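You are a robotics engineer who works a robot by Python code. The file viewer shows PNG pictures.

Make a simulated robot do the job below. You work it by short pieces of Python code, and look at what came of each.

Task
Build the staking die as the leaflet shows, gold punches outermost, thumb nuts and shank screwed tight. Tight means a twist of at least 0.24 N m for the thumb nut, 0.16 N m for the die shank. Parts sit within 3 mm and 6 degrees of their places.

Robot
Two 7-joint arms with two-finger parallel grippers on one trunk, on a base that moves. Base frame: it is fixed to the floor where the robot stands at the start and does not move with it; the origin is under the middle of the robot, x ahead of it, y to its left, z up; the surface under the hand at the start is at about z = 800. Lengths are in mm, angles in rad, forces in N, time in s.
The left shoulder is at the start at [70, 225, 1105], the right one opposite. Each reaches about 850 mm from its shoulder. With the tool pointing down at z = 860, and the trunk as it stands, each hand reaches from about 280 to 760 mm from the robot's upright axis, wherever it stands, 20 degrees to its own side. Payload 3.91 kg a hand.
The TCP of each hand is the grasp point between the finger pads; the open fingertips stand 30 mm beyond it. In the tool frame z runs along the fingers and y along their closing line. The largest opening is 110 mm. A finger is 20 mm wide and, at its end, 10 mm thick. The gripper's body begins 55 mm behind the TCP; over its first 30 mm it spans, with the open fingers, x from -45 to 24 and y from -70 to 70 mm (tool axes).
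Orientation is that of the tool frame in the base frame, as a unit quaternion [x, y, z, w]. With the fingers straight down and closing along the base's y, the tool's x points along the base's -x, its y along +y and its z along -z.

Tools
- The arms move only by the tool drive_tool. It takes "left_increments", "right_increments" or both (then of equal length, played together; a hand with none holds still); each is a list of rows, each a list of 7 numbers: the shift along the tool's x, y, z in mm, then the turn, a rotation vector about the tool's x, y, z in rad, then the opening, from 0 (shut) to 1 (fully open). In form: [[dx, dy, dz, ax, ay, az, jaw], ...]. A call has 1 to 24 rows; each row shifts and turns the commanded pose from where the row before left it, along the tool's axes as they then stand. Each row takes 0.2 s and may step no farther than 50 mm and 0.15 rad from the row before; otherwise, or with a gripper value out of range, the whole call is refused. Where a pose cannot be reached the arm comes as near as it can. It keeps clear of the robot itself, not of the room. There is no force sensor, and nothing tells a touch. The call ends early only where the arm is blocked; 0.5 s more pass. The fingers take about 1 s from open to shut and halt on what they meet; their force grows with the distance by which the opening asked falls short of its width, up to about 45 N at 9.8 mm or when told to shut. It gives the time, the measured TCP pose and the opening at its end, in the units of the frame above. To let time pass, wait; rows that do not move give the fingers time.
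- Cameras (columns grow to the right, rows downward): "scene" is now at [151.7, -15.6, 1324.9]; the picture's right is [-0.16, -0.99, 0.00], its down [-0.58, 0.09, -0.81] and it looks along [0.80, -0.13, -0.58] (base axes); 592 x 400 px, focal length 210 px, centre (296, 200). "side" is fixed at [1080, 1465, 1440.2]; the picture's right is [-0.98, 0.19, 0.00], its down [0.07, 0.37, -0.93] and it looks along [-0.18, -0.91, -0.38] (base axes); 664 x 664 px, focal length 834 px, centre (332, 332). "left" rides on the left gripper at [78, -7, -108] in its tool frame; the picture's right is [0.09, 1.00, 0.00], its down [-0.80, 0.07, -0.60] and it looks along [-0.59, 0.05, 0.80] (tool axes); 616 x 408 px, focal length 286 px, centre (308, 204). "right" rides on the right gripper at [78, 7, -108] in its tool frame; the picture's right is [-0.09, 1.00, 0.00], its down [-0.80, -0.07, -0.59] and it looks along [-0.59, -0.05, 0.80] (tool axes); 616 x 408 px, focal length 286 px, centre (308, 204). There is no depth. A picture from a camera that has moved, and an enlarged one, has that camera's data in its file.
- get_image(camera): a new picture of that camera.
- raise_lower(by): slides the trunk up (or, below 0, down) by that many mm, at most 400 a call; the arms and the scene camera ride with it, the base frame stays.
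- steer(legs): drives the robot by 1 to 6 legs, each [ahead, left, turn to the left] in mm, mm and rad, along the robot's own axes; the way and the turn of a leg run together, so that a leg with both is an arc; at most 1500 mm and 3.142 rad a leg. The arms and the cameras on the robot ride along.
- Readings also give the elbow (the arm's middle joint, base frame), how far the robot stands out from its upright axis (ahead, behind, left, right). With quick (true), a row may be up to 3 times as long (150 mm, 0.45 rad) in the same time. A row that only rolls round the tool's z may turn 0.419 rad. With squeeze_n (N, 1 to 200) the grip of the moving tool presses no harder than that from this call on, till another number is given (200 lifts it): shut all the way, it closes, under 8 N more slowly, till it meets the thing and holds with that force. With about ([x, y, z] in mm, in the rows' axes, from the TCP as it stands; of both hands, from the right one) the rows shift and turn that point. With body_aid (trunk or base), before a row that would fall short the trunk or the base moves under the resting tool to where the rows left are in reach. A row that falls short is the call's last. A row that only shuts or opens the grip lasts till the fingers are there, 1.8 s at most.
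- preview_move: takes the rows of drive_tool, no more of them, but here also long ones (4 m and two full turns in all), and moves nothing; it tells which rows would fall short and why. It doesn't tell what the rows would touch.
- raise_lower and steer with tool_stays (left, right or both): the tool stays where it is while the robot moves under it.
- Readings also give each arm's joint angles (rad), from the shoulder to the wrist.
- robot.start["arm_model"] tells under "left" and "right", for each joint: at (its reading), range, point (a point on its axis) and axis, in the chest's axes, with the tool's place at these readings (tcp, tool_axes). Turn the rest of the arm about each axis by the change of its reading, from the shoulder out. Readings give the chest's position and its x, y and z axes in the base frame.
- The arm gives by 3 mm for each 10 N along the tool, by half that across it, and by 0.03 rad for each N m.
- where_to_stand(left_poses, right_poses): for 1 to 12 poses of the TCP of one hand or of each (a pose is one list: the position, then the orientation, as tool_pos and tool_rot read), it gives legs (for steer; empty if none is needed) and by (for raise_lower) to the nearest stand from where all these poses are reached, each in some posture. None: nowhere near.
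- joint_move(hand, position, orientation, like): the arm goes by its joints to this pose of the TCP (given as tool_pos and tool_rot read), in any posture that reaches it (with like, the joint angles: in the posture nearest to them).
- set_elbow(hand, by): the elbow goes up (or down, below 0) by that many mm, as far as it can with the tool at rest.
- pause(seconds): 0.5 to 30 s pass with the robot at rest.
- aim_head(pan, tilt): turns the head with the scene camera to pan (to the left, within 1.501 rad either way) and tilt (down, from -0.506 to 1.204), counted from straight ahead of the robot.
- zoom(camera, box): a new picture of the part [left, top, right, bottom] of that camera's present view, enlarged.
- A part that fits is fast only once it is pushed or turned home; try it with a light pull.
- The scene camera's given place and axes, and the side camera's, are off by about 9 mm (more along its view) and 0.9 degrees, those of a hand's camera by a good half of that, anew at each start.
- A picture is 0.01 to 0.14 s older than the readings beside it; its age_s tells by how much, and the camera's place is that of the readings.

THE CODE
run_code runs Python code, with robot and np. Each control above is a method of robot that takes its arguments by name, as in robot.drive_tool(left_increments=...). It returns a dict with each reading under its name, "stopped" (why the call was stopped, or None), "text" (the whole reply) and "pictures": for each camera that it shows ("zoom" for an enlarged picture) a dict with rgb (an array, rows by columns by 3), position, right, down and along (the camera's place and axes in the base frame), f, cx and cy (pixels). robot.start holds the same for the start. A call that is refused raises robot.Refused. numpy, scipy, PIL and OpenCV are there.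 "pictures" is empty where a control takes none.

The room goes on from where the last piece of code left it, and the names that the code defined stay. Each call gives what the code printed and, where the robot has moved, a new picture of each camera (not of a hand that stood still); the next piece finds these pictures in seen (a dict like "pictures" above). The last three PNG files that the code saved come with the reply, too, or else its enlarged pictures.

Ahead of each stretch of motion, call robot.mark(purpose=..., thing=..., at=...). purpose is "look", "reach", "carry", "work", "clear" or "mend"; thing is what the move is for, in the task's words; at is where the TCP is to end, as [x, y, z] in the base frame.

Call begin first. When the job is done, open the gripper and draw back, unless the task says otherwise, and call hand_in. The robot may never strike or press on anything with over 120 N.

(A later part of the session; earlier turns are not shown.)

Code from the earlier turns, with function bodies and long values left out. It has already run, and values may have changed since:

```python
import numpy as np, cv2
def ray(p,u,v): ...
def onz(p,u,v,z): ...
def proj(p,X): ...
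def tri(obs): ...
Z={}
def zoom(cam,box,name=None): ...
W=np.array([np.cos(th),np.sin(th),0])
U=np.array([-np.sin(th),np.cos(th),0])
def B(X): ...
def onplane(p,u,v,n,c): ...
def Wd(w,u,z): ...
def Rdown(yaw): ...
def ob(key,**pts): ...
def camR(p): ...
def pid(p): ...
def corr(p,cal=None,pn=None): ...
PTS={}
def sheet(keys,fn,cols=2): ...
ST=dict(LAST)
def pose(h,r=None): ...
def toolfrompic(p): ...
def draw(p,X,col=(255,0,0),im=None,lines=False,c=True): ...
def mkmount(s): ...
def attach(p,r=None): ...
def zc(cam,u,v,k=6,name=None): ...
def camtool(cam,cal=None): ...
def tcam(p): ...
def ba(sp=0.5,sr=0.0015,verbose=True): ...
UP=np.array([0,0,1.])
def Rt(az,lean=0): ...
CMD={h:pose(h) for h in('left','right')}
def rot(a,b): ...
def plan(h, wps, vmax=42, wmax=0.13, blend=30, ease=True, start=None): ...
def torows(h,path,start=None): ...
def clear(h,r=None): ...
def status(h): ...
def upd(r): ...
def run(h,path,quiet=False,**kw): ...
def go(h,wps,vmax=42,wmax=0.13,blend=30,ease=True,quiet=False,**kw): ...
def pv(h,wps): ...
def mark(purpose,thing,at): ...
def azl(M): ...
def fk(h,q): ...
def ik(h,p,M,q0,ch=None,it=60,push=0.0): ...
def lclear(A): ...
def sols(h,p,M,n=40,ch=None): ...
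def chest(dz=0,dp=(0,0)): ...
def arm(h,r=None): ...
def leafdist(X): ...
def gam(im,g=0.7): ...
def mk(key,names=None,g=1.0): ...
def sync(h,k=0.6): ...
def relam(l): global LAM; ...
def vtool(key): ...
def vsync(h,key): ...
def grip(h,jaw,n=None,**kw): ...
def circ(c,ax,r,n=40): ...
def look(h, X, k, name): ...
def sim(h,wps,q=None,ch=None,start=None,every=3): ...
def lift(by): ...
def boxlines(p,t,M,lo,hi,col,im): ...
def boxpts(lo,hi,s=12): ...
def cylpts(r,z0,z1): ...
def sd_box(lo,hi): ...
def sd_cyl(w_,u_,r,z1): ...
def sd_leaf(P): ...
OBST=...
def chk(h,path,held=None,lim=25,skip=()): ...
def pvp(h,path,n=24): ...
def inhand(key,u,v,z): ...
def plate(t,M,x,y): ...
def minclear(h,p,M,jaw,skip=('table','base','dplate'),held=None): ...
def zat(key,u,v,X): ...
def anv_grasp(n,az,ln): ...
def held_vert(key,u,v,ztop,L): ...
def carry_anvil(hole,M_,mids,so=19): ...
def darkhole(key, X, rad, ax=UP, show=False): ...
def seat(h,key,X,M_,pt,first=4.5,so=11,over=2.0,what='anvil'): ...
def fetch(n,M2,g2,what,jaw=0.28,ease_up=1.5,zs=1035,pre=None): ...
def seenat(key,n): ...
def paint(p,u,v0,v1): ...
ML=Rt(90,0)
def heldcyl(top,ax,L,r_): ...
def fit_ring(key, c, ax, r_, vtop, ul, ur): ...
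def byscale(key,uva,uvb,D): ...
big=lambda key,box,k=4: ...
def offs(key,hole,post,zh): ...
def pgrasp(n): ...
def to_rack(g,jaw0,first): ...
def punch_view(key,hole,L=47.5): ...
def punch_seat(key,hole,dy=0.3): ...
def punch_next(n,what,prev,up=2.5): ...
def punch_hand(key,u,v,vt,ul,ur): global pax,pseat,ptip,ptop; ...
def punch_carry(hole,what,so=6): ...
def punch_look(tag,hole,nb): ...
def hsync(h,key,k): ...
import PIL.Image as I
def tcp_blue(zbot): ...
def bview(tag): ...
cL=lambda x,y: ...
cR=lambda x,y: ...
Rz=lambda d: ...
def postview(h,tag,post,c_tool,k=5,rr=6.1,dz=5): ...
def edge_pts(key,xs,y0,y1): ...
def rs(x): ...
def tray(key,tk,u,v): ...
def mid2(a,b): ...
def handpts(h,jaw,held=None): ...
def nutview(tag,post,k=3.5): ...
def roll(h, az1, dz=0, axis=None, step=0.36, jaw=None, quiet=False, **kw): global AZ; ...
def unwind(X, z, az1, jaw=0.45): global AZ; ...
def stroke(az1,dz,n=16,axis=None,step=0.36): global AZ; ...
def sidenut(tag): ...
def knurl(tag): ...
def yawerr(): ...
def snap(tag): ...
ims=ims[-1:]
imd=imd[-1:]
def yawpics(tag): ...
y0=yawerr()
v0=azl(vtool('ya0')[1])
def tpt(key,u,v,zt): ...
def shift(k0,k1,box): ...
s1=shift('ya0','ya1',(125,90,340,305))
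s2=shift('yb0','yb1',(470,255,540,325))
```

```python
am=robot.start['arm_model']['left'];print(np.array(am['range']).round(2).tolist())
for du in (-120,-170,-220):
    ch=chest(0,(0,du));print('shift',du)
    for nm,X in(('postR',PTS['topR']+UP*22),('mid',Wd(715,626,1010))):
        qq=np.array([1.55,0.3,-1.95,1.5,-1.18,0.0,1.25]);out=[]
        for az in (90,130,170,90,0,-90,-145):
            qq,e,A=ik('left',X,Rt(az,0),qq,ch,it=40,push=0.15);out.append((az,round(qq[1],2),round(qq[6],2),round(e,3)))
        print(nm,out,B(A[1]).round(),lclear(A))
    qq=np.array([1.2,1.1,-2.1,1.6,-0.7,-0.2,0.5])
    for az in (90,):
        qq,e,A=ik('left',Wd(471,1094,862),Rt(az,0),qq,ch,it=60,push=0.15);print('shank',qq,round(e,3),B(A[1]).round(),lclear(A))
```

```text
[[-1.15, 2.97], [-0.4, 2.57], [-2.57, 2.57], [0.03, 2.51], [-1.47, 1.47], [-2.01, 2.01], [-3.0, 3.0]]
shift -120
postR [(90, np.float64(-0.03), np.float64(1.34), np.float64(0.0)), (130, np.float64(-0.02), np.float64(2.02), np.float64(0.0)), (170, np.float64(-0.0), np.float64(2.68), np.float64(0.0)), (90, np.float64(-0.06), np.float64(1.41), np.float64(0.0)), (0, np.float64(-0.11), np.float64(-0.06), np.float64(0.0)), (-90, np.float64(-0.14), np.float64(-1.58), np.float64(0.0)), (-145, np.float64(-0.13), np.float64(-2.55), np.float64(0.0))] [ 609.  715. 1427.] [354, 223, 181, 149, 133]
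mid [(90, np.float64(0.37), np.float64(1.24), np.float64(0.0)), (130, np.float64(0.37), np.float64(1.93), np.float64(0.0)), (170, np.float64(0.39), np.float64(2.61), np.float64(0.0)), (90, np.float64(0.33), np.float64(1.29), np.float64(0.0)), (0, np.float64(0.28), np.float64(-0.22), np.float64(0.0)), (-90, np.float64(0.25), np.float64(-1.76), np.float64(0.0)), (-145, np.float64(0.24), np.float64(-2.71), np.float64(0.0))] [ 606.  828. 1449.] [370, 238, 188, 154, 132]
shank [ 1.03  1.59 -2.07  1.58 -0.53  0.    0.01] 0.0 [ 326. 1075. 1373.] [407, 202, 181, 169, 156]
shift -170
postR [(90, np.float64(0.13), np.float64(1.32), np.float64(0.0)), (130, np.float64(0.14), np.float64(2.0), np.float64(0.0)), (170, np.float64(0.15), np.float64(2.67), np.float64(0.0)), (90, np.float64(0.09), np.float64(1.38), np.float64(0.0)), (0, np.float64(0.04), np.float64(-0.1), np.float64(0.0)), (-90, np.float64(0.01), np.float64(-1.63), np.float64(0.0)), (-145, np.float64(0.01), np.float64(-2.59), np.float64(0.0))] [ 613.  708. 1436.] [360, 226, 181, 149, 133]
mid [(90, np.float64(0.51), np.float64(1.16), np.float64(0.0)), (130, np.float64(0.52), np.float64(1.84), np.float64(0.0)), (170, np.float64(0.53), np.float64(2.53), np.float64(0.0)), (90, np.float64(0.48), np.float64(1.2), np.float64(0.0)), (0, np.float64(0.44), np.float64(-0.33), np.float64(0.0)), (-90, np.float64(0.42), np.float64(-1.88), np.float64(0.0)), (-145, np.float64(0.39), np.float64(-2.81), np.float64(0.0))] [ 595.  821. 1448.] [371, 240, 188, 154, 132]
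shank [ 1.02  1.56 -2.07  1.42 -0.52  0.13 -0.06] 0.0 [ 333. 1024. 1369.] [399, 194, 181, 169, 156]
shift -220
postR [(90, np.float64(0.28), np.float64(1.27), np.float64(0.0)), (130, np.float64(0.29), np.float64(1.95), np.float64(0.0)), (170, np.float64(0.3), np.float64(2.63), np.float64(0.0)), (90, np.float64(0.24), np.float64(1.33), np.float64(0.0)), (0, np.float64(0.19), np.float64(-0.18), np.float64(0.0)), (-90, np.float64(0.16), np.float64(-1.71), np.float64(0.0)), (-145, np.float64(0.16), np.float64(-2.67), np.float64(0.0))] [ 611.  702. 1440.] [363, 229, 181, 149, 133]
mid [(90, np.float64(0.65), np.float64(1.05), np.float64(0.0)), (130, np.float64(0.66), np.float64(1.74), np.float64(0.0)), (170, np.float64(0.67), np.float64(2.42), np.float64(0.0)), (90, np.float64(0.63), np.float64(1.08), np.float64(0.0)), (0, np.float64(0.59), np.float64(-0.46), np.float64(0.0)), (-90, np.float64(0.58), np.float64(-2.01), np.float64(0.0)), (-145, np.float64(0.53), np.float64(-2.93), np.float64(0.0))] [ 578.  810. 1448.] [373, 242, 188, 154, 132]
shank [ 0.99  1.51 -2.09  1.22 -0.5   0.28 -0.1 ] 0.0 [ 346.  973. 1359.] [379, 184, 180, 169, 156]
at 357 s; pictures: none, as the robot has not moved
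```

```python
c,Mc=CMD['left'];print(azl(Mc))
gn1=Wd(522.7,1039.3,832.8)
wps=[(c+UP*32,Rt(-150,0),0.47),(Wd(700,815,1042),Rt(-75,0),0.5),(Wd(692,900,1040),Rt(0,0),0.5),(Wd(672,1000,1015),Rt(80,0),0.5),(gn1+UP*105+W*25+U*5,ML,0.5),(gn1+UP*28,ML,0.5)]
path=plan('left',wps,wmax=0.33,blend=22);b=chk('left',path,lim=30);print(pvp('left',path))
q=sim('left',[w[:2] for w in wps]+[(gn1,ML)],every=5)
```

```text
[-161.0, 0.0, 0.0]
near: {'fing-postL': (18.3, 0), 'fing-blue': (28.0, 0), 'fing-table': (29.8, 19)} rows 20
every row is in reach
True
[ 716.  754. 1014.] [-153.63, 0.0] [ 1.85  0.26 -2.34  1.66 -0.86  0.21 -2.86] 0.0 [ 603.  952. 1456.] [374, 242, 191, 156, 133]
[ 709.  781. 1033.] [-116.77, 0.0] [ 1.77  0.45 -2.14  1.72 -1.07  0.11 -2.34] 0.0 [ 592. 1006. 1432.] [362, 260, 201, 162, 126]
[ 701.  811. 1041.] [-79.92, 0.0] [ 1.77  0.57 -2.11  1.79 -1.12  0.07 -1.76] 0.0 [ 577. 1038. 1428.] [364, 265, 203, 161, 118]
[ 697.  851. 1041.] [-43.07, 0.0] [ 1.77  0.7  -2.11  1.83 -1.14  0.05 -1.21] 0.0 [ 557. 1071. 1425.] [369, 264, 200, 158, 114]
[ 693.  893. 1040.] [-6.21, 0.0] [ 1.76  0.83 -2.1   1.85 -1.16  0.02 -0.67] 0.0 [ 533. 1101. 1418.] [375, 263, 197, 155, 110]
[ 684.  938. 1030.] [30.64, 0.0] [ 1.73  0.97 -2.08  1.86 -1.18 -0.02 -0.16] 0.0 [ 503. 1130. 1406.] [379, 251, 185, 142, 102]
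[ 675.  984. 1019.] [67.5, 0.0] [ 1.67  1.11 -2.04  1.84 -1.18 -0.06  0.33] 0.0 [ 471. 1152. 1392.] [384, 243, 176, 136, 103]
[ 562. 1039.  944.] [88.98, 0.0] [ 1.32  1.44 -1.96  1.99 -0.98 -0.28  0.47] 0.0 [ 374. 1189. 1365.] [403, 185, 124, 104, 101]
end [ 0.91  1.29 -1.91  1.77 -0.62 -0.34  0.36] 0.0 [ 398. 1176. 1319.] [377, 138, 106, 101, 101]
at 357 s; pictures: scene, side
```

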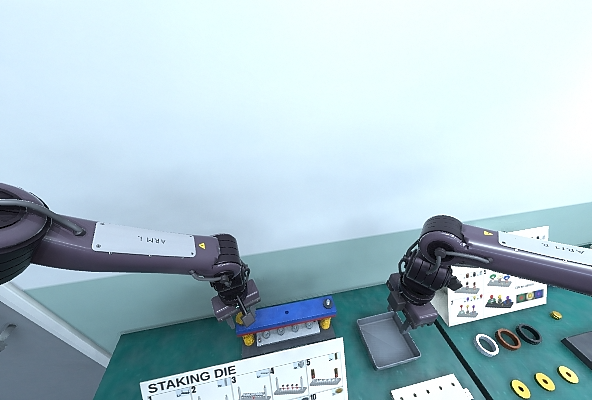

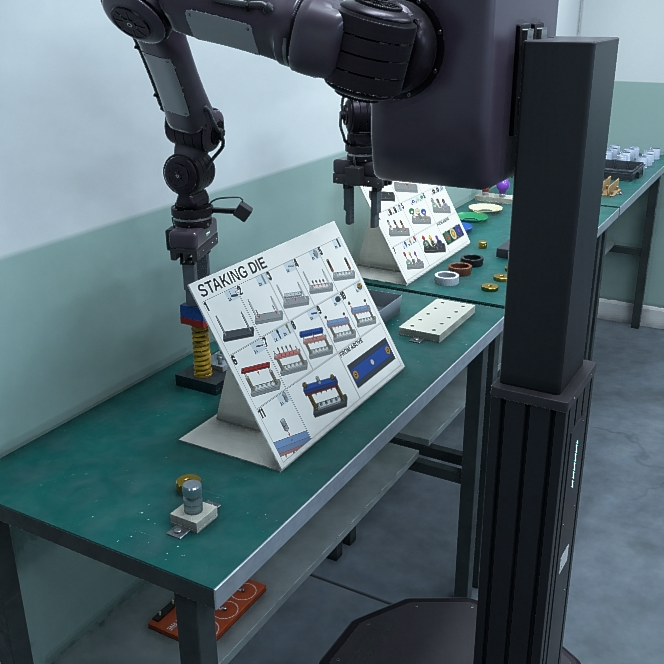

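```python
mark('reach','thumb nut',gn1)
try: run('left',path)
except robot.Refused as e: print('refused',e)
look('left',PTS['nut1'],3,'n115');i2=mk('n115',['nut1'],g=.8)
look('left',PTS['shank'],3,'sh115');i3=mk('sh115',['shank'],g=.8)
zc('scene',285,315,5,'s115');sidenut('115')
sheet([i2,i3,Z['s115']['rgb']],'t1.png')
```

```text
refused row 2 steps farther than a row can; nothing moved
n115 {}
sh115 {}
at 357 s; pictures: scene, side, t2.png, t1.png
```

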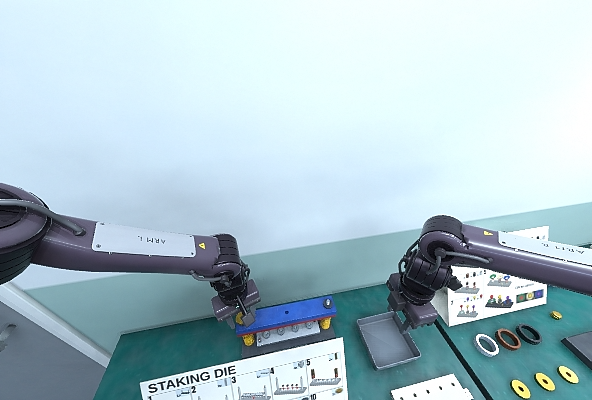

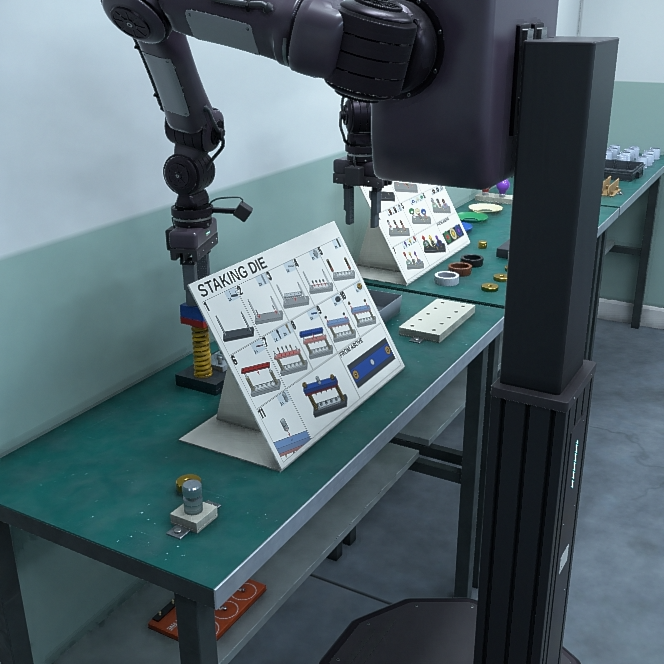

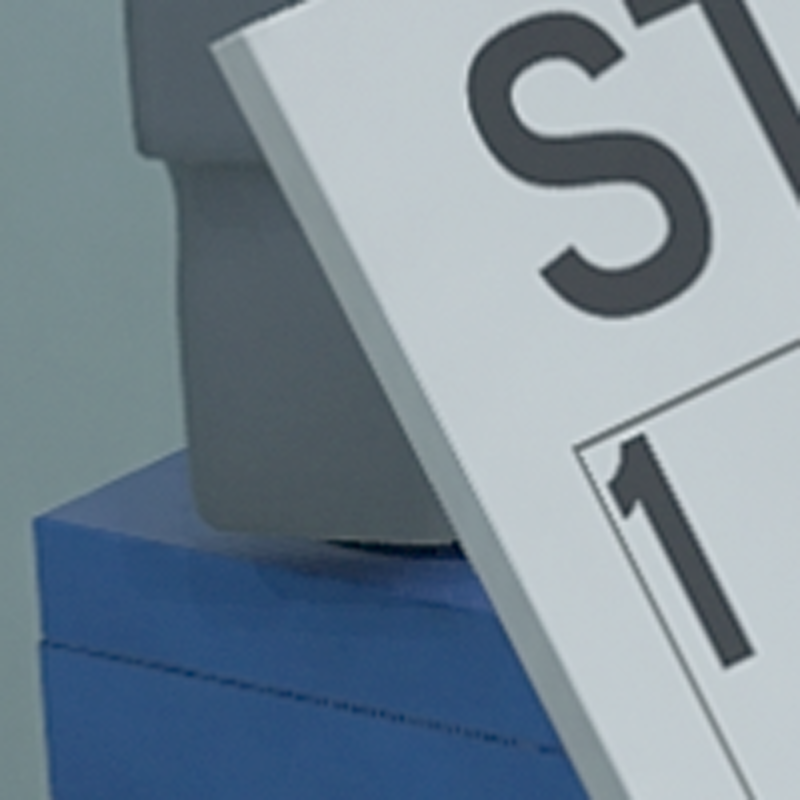

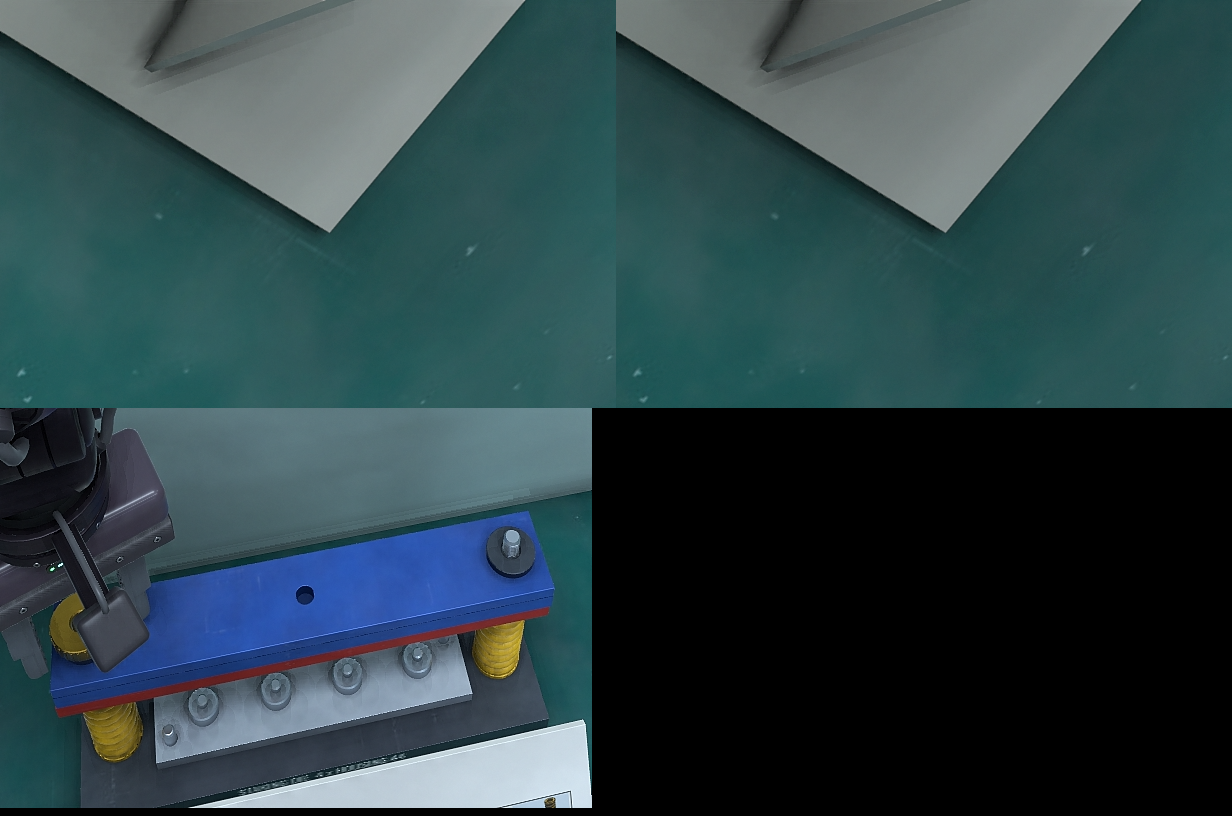

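```python
wps=[(c+UP*32,Rt(-145,0),0.47),(Wd(700,815,1042),Rt(-90,0),0.5),(Wd(692,900,1040),Rt(-40,0),0.5),(Wd(672,1010,1015),Rt(15,0),0.5),(gn1+UP*105+W*25+U*8,Rt(65,0),0.5),(gn1+UP*28,ML,0.5)]
path=plan('left',wps,wmax=0.145,blend=30);b=chk('left',path,lim=30)
if pvp('left',path) and not [k for k,v in b.items() if v[0]<10]:
    mark('reach','thumb nut',gn1);run('left',path)
    look('left',PTS['nut1'],3,'n115');i2=mk('n115',['nut1'],g=.8)
    look('left',PTS['shank'],3,'sh115');i3=mk('sh115',['shank'],g=.8)
    zc('scene',285,315,5,'s115');sidenut('115')
    sheet([i2,i3,Z['s115']['rgb']],'t1.png')
```

```text
near: {'fing-postL': (17.1, 0), 'fing-blue': (17.1, 0), 'fing-table': (29.8, 31)} rows 32
every row is in reach
left t 364.9 pos [522.9, 1039.1, 861.1] azl [89.87, 0.36, -0.04] err [0.2, -0.2, 0.3] [-6.3, 0.7, -2.3] w 55.3 q [1.169, 1.339, -2.135, 1.878, -0.653, -0.333, 0.414] elb [396.0, 1184.0, 1343.0] leaf [390, 147, 112, 103, 101] stop None
n115 {'nut1': [308.7, 205.0]}
sh115 {'shank': [309.2, 123.5]}
at 365 s; pictures: scene, left, side, t2.png, t1.png
```

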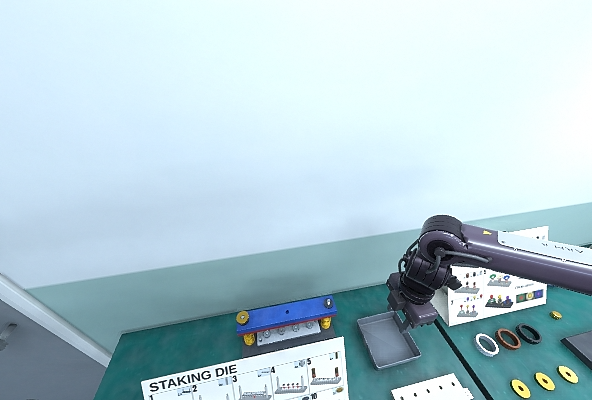

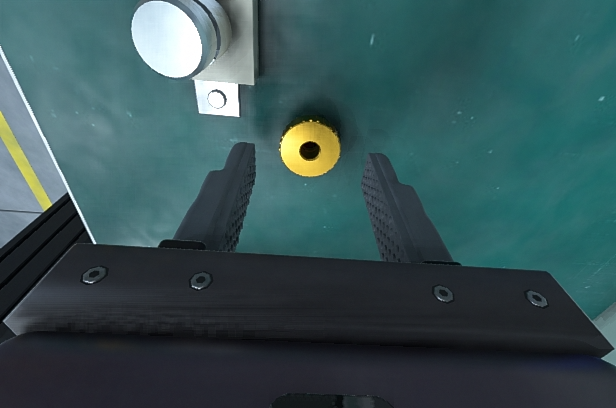

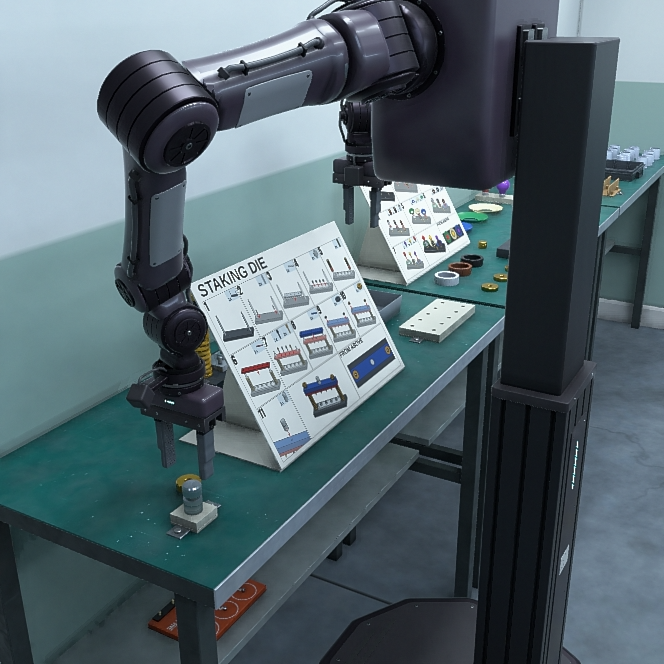

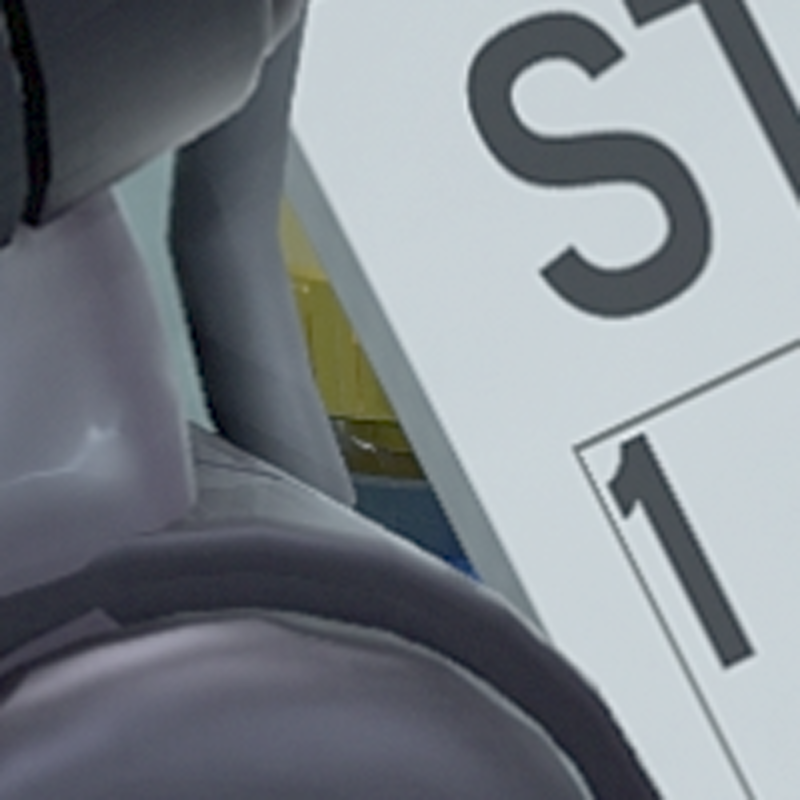

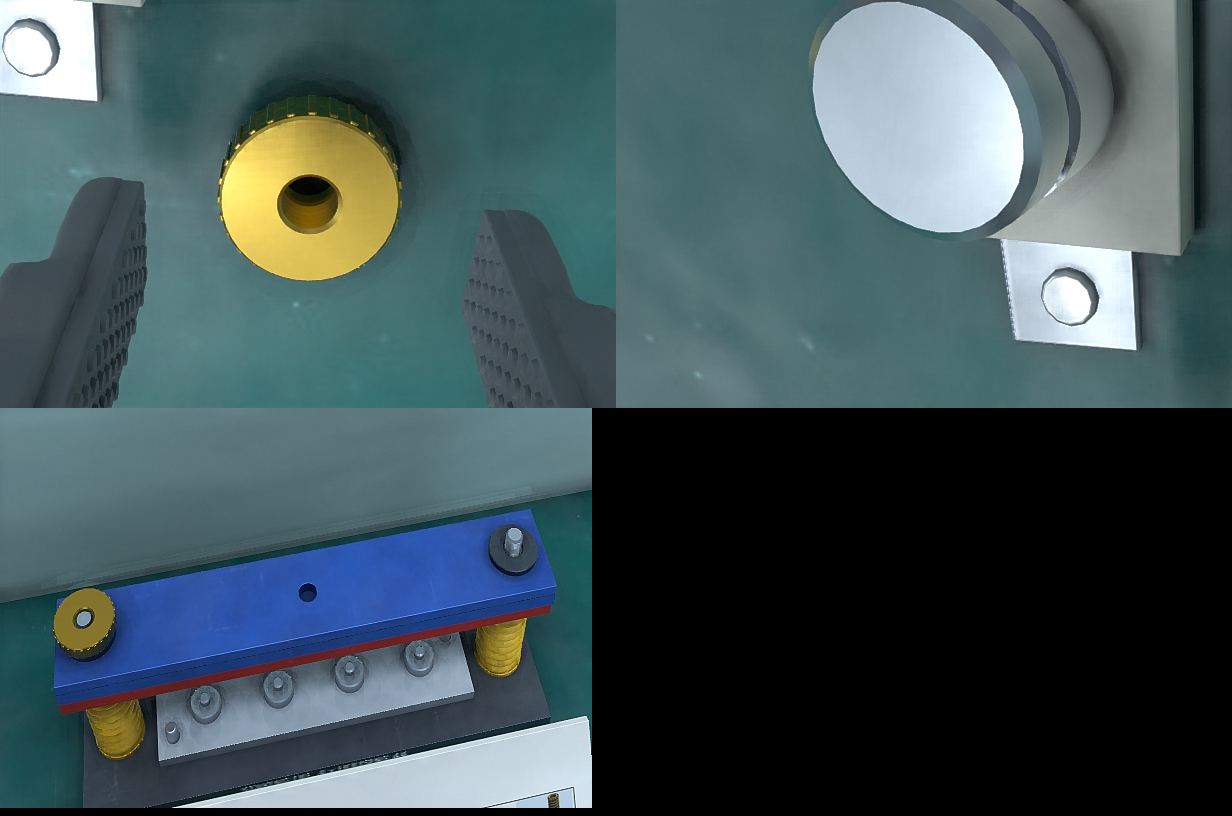

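```python
ob('n115',nut1=(308.5,204));ob('sh115',shank=(302,117,1.5))
X=onz(corr(Z['n115']),308.5,204,815.4);print(B(X))
hsync('left','n115',0.4)
gn1=X.copy();gn1[2]=833.0
mark('reach','thumb nut',gn1)
p1=plan('left',[(gn1+UP*10,ML,0.47)],vmax=12,ease=False);p2=plan('left',[(gn1,ML,0.45)],vmax=6,start=p1[-1][:2])
p2=[(a,b,0.45) for a,b,_ in p2]
run('left',p1+p2)
look('left',PTS['nut1'],4,'n116');im=mk('n116',['nut1'],g=.8)
uv=darkhole('n116',PTS['nut1'],6.25);print(inhand('n116',*uv,815.4))
sheet([im],'t1.png',1)
```

```text
[ 522.54 1039.62  815.4 ]
dev [ 0.1   0.   -0.11] [-5.01  1.28 -2.33]
left t 366.8 pos [522.4, 1038.9, 832.7] azl [90.23, -0.1, -0.21] err [-0.1, -0.7, -0.3] [1.7, 3.6, 4.0] w 49.0 q [1.103, 1.255, -2.143, 1.787, -0.579, -0.325, 0.421] elb [409.0, 1177.0, 1326.0] leaf [375, 136, 105, 100, 100] stop None
n116 {'nut1': [308.0, 208.4]}
hole n116 [308.  208.4] -> [308.4 209.1] dia 12.37 score 6.1
[-0.13  0.38 17.12]
at 367 s; pictures: scene, left, side, t1.png
```

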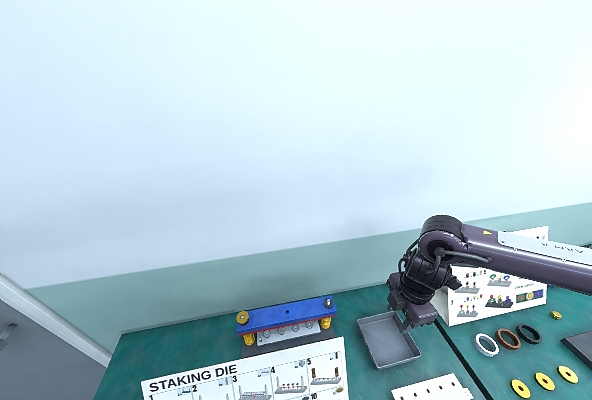

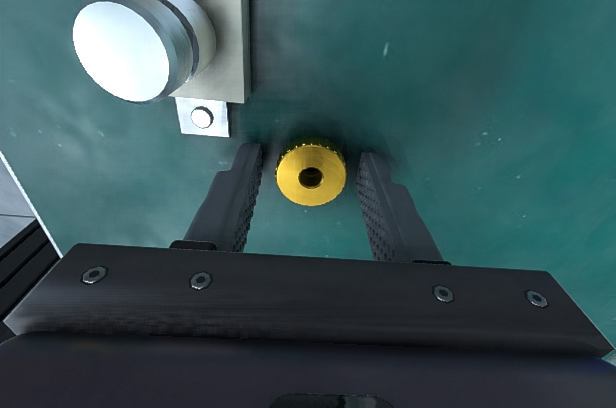

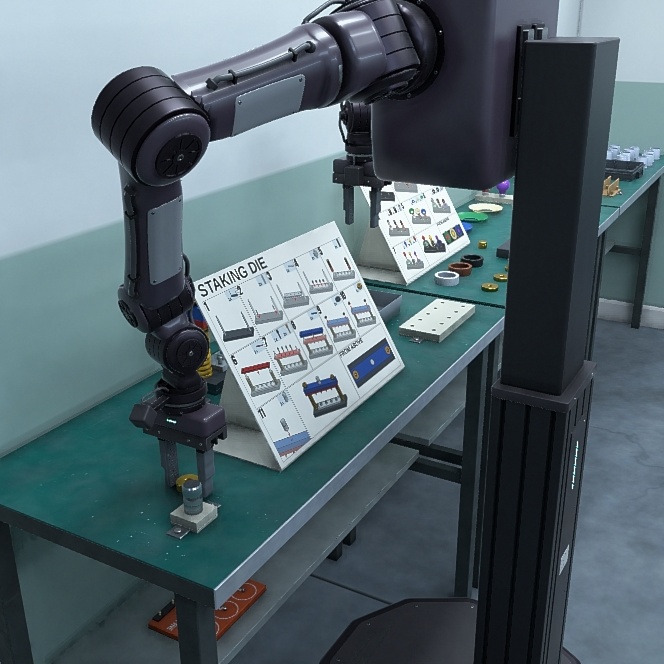

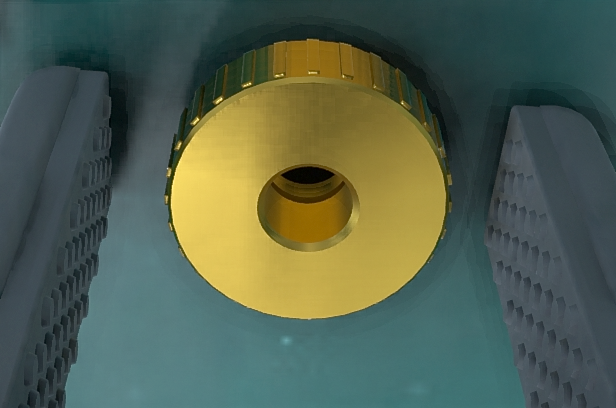

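```python
grip('left',0.0,25)
look('left',PTS['nut1'],4,'n117');im=mk('n117',['nut1'],g=.8)
uv=darkhole('n117',PTS['nut1'],6.25);nc=inhand('n117',*uv,815.4);print(nc)
look('left',PTS['shank'],3,'sh117');i3=mk('sh117',['shank'],g=.8)
zc('side',192,505,6,'dsh')
sheet([im,i3,Z['dsh']['rgb']],'t1.png')
```

```text
left t 368.0 pos [522.0, 1038.8, 833.0] azl [90.23, 0.0, 0.0] err [-0.6, -0.8, 0.0] [-0.0, 0.0, 4.0] w 33.1 q [1.1, 1.258, -2.142, 1.791, -0.574, -0.328, 0.417] elb [411.0, 1176.0, 1326.0] leaf [376, 136, 106, 100, 100] stop None
n117 {'nut1': [309.1, 210.4]}
hole n117 [309.1 210.4] -> [301.9 212.5] dia 12.28 score 6.6
[-0.    0.06 17.  ]
sh117 {'shank': [307.4, 164.4]}
at 368 s; pictures: scene, left, side, t1.png
```

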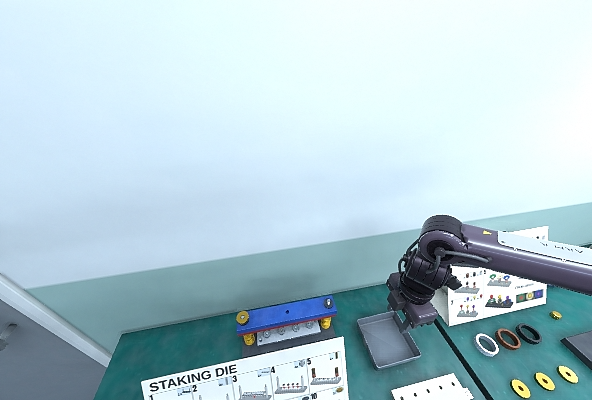

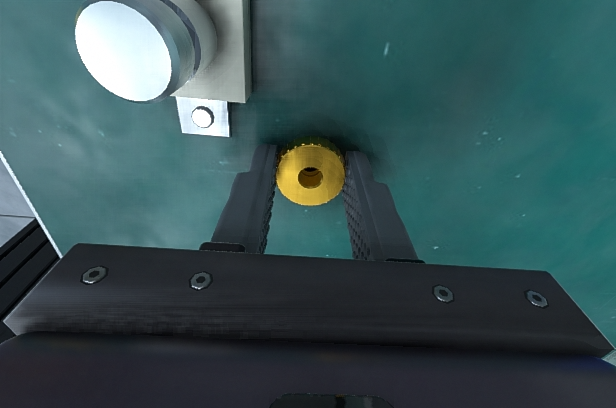

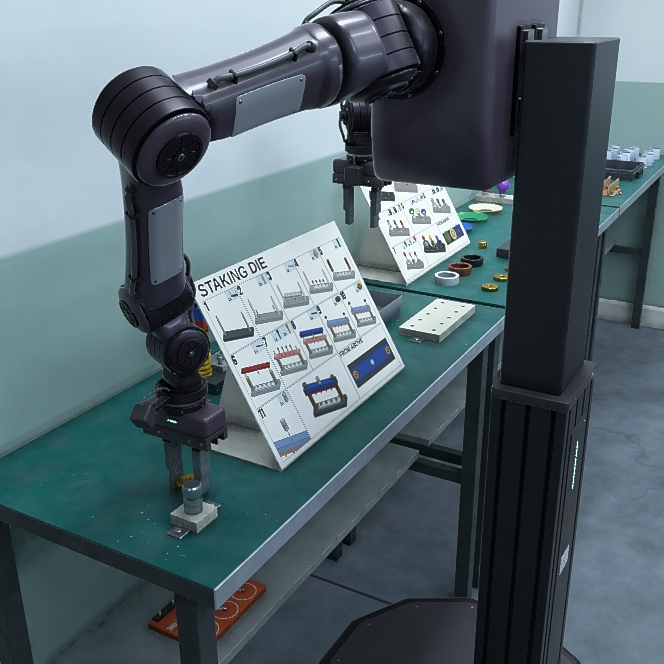

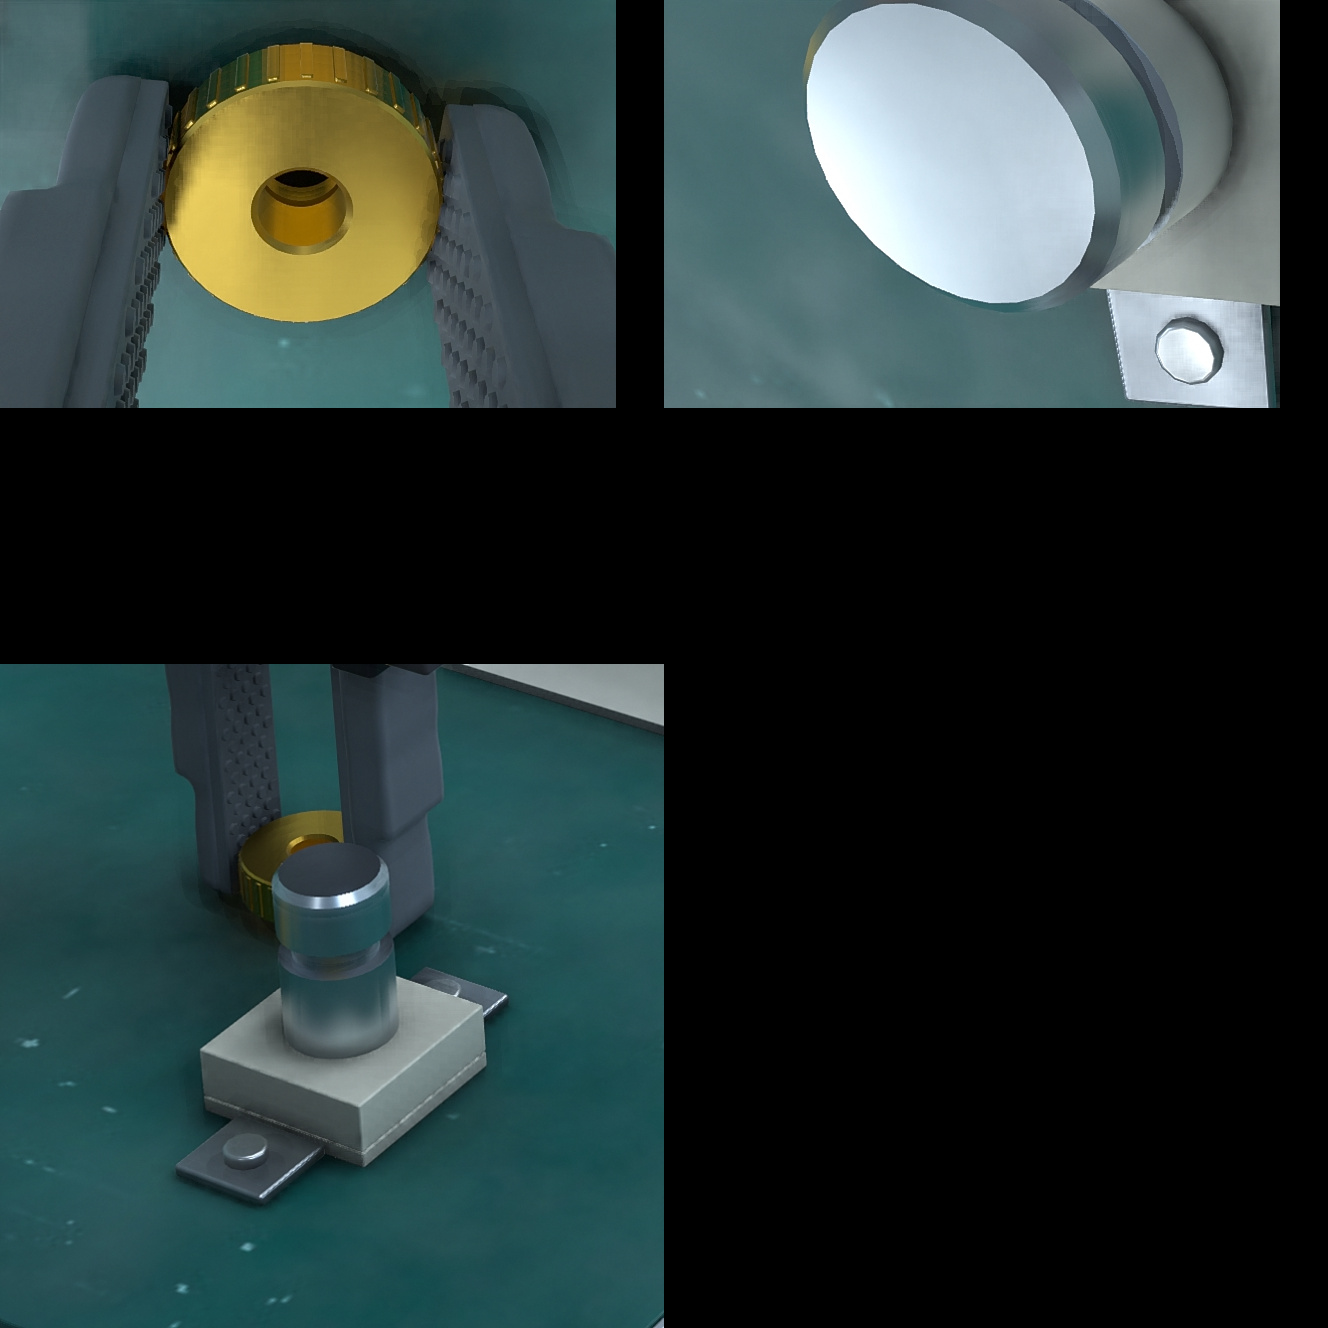

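```python
ob('dsh',shank=(330.5,206));ba(verbose=['shank','nut1'])
OBST['nutL']=sd_cyl(*([ (715.7,753.8),17.5,954,978] )) if False else sd_box((698,736,954),(733.5,771.5,978))
t0,M0=CMD['left'];nb=nc+np.array([0,0,15.1]);A0=176;MA=Rt(A0,0)
tgn=PTS['topR']-MA@nb
pre=Wd(714,672,1045)
p1=plan('left',[(t0+UP*14,M0)],vmax=14,ease=False)
p2=plan('left',[(t0+UP*90+W*22+U*3,ML),(Wd(680,1005,1005),Rt(100,0)),(Wd(712,860,1048),Rt(138,0)),(pre,MA)],blend=26,wmax=0.14,start=p1[-1][:2])
path=p1+p2;b=chk('left',path,heldcyl(nc,np.array([0,0,1.]),15,17),lim=30)
if pvp('left',path):
    mark('carry','thumb nut',tgn);run('left',path)
    zc('scene',285,315,5,'s118')
```

```text
cost 83.6 n 341
left [-1.33, 1.04, 8.9] [2.3, 1.8, 0.5] sd [0.28, 0.26, 0.4] [1.1, 1.1, 1.0]
right [-0.58, -1.84, 8.94] [3.8, 5.5, -5.8] sd [0.2, 0.23, 0.28] [1.0, 0.8, 0.8]
scene [-0.59, 3.25, 11.8] [-1.6, 8.8, 18.5] sd [1.64, 1.37, 1.24] [2.1, 2.1, 1.5]
side [-4.06, 2.07, -5.08] [8.7, 9.6, 10.8] sd [1.6, 1.85, 1.41] [1.2, 1.0, 1.2]
nut1 [522.67, 1039.31, 815.32] [0.29, 0.32, 0.44]
shank [470.81, 1094.26, 854.76] [0.33, 0.36, 0.48]
near: {'fing-table': (16.0, 0), 'held-table': (14.0, 0)} rows 18
every row is in reach
left t 372.2 pos [713.3, 669.1, 1044.3] azl [176.38, 0.13, -0.32] err [-0.7, -2.9, -0.7] [-5.7, -1.9, 6.7] w 33.1 q [1.599, 0.192, -1.854, 1.491, -1.29, 0.047, 2.824] elb [615.0, 932.0, 1388.0] leaf [322, 275, 213, 173, 130] stop None
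at 372 s; pictures: scene, left, side, 675_zoom.png
```

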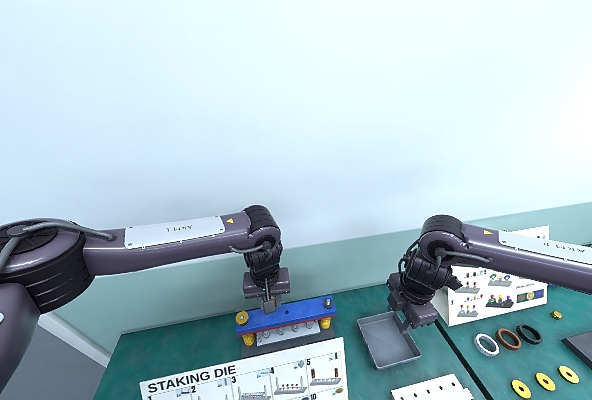

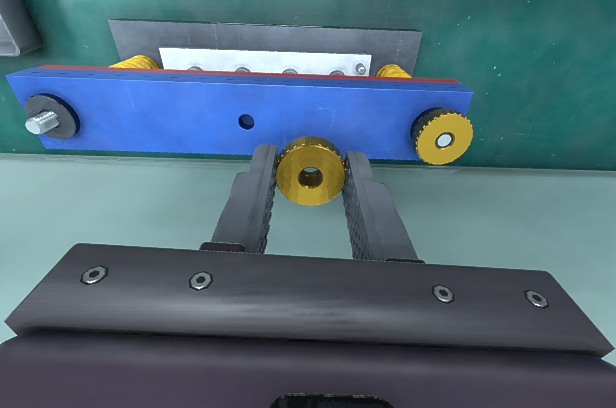

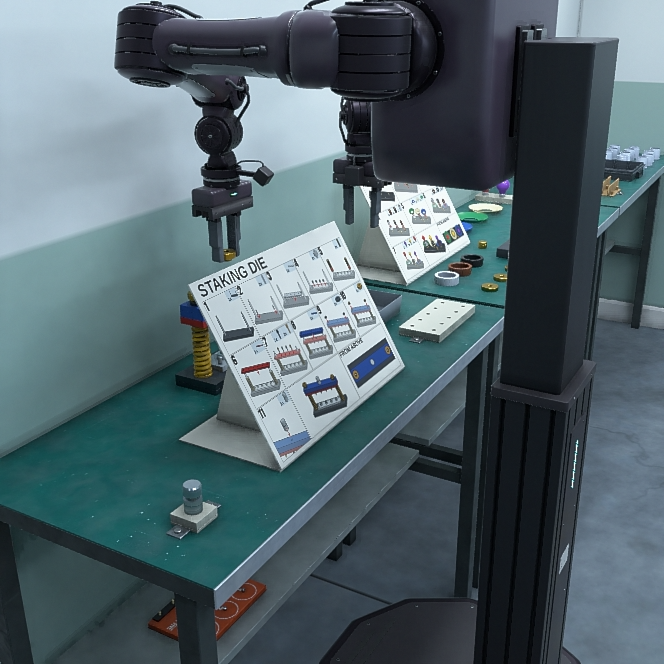

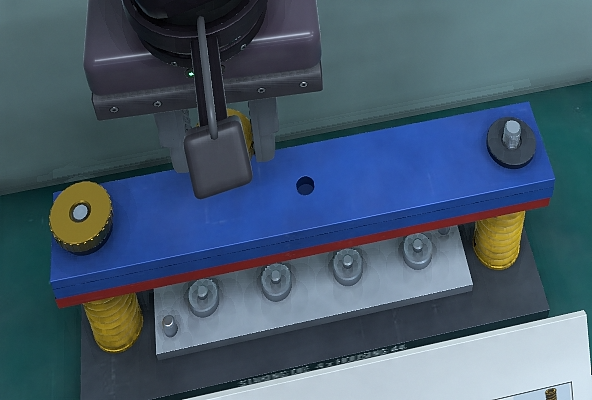

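```python
PTS['hC']=Wd(715.3,625.8,954.8)
look('left',PTS['topR'],6,'v119R');look('left',PTS['hC'],6,'v119C');look('left',PTS['topL'],6,'v119L')
ims=[mk('v119R',['topR'],g=.8),mk('v119C',['hC'],g=.8),mk('v119L',['topL'],g=.8)]
print(darkhole('v119C',PTS['hC'],5.5),darkhole('s118',PTS['hC'],5.5),darkhole('s115',PTS['hC'],5.5))
sheet(ims,'t1.png')
print(ST['robot x, y, heading'],B(np.array(ST['robot x, y, heading'][:2]+[0])))
```

```text
v119R {'topR': [191.2, 197.9]}
v119C {'hC': [301.5, 195.7]}
v119L {'topL': [304.2, 193.9]}
hole v119C [301.5 195.7] -> [301.1 192.9] dia 11.0 score 6.1
hole s118 [304.8 185.8] -> [305.3 185.9] dia 10.86 score 7.4
hole s115 [307.  184.8] -> [307.9 184.9] dia 10.9 score 7.6
(np.float64(301.07270699620926), np.float64(192.86086087239718)) (np.float64(305.3084405988341), np.float64(185.88317507272146)) (np.float64(307.93429596169847), np.float64(184.85775954464896))
[626.5, 347.9, -0.731] [242.23 674.43   0.  ]
at 372 s; pictures: t1.png
```

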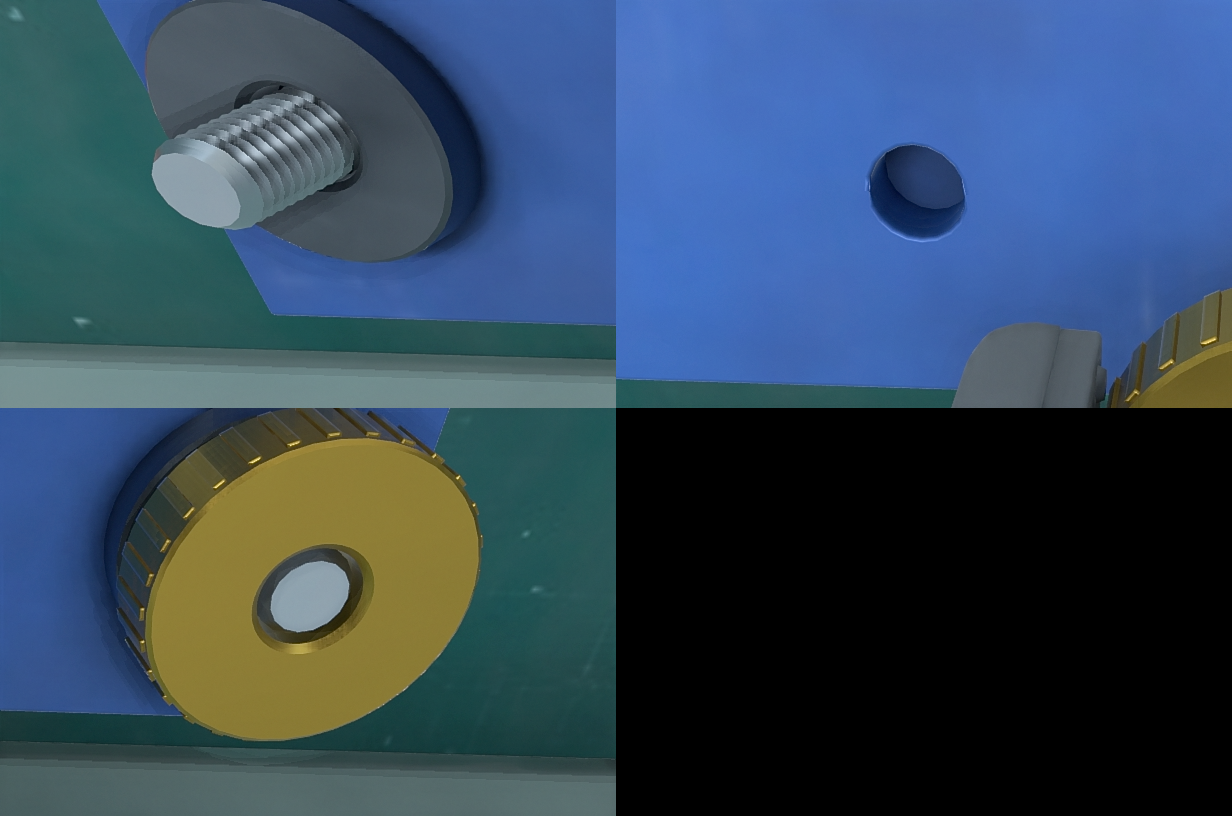

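```python
ob('v119R',topR=(196.7,190.3));ob('v119C',hC=(301.1,192.9));ob('v119L',topL=(310,188.7));ob('s118',hC=(305.3,185.9),topR=(512.5,128.5),topL=(80.7,212.5))
ba(verbose=['topR','topL','hC'])
old={h:pose(h) for h in CMD};oldcmd=dict(CMD);r0=list(ST['robot x, y, heading'])
mark('carry','thumb nut',tgn)
r=upd(robot.steer(legs=[[2,-170,0]]));print(r['stopped'],ST['robot x, y, heading'],B(np.array(ST['robot x, y, heading'][:2]+[0])))
for h in CMD:
    t,M=pose(h);print(h,B(t),azl(M),B(t-old[h][0]))
```

```text
cost 85.0 n 347
left [-1.37, 1.09, 8.95] [2.4, 1.8, 0.3] sd [0.28, 0.26, 0.38] [1.1, 1.1, 0.9]
right [-0.58, -1.84, 8.96] [3.8, 5.5, -5.8] sd [0.2, 0.23, 0.28] [1.0, 0.8, 0.8]
scene [-0.77, 3.41, 11.8] [-1.4, 9.0, 18.4] sd [1.59, 1.35, 1.18] [2.0, 2.0, 1.5]
side [-3.96, 1.97, -5.04] [8.6, 9.5, 10.8] sd [1.6, 1.85, 1.41] [1.2, 1.0, 1.2]
topR [714.5, 497.89, 976.81] [0.3, 0.4, 0.73]
topL [715.68, 753.81, 976.62] [0.2, 0.2, 0.35]
hC [715.31, 625.45, 955.58] [0.79, 1.85, 4.55]
None [509.6, 216.5, -0.731] [240.82 498.57   0.  ]
left [ 712.58  496.36 1045.3 ] [176.28, 0.11, 0.04] [  -0.7  -172.73    1.  ]
right [ 610.32  175.18 1042.8 ] [-90.13, 0.26, 0.01] [   1.06 -173.98   -2.1 ]
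at 374 s; pictures: scene, right, left, side
```

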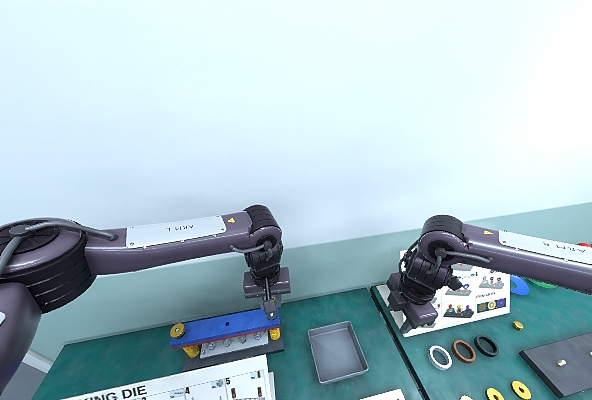

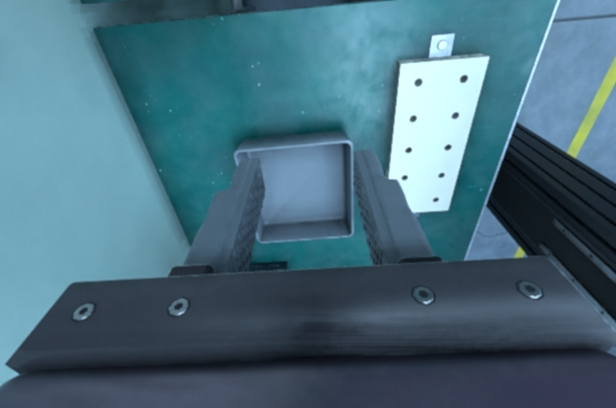

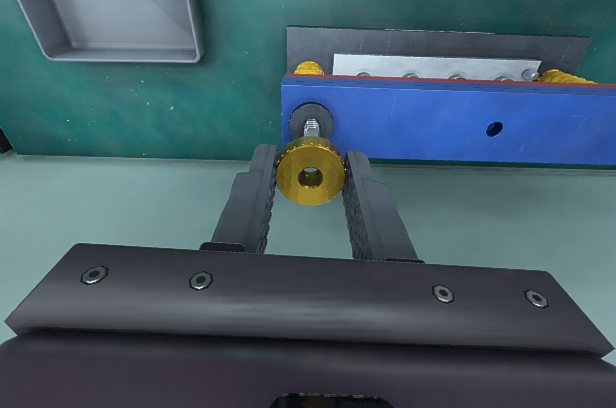

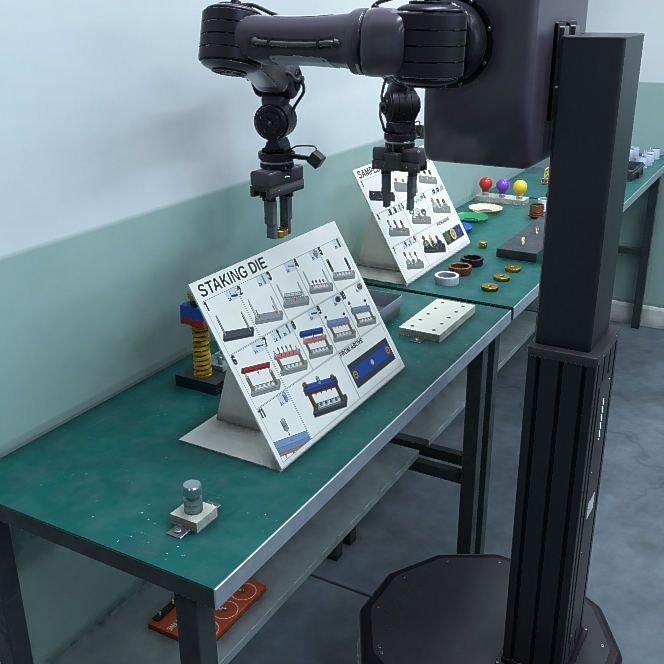

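```python
db=np.array(ST['robot x, y, heading'][:2]+[0])-np.array(r0[:2]+[0])
for h in CMD: CMD[h]=(oldcmd[h][0]+db,oldcmd[h][1]);status(h)
PTS['hC'][2]=955.0
look('left',PTS['hC'],6,'v120C');i1=mk('v120C',['hC'],g=.8);print(B(onz(corr(Z['v120C']),*darkhole('v120C',PTS['hC'],5.5),955.0)))
zc('scene',222,330,5,'s120');i2=mk('s120',['hC','topL','topR'],g=.8);print(B(onz(corr(Z['s120']),*darkhole('s120',PTS['hC'],5.5),955.0)))
Xw=PTS['topR'].copy();Xw[2]=960
look('left',Xw,5,'v120R');q=corr(Z['v120R']);im=gam(Z['v120R']['rgb'],.7).copy()
im=draw(q,circ(Xw,UP,14.6),(0,255,0),im=im,lines=True,c=False);im=draw(q,circ(PTS['topR'],UP,4),(0,255,0),im=im,lines=True,c=False)
sheet([i1,i2,im],'t1.png')
```

```text
left t 374.4 pos [712.6, 496.4, 1045.3] azl [176.28, 0.11, 0.04] err [-0.0, 0.2, 0.3] [0.6, -1.9, 4.8] w 33.1 q [1.6, 0.187, -1.855, 1.485, -1.293, 0.049, 2.82] elb [609.0, 758.0, 1388.0] leaf [323, 276, 214, 173, 131] stop None
right t 374.4 pos [610.3, 175.2, 1042.8] azl [-90.13, 0.26, 0.01] err [1.7, 1.0, -2.2] [4.5, 0.2, -2.3] w 45.9 q [1.588, 1.306, -1.861, 2.089, -1.326, -0.131, 0.756] elb [400.0, -15.0, 1379.0] leaf [486, 427, 382, 360, 341] stop None
v120C {'hC': [305.3, 199.1]}
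hole v120C [305.3 199.1] -> [312.5 193.7] dia 10.91 score 6.3
[714.65 626.03 955.  ]
s120 {'topR': [542.7, 107.3], 'topL': [73.9, 198.3], 'hC': [324.1, 168.8]}
hole s120 [324.1 168.8] -> [323.2 169.9] dia 10.92 score 7.4
[714.81 625.96 955.  ]
at 374 s; pictures: t1.png
```

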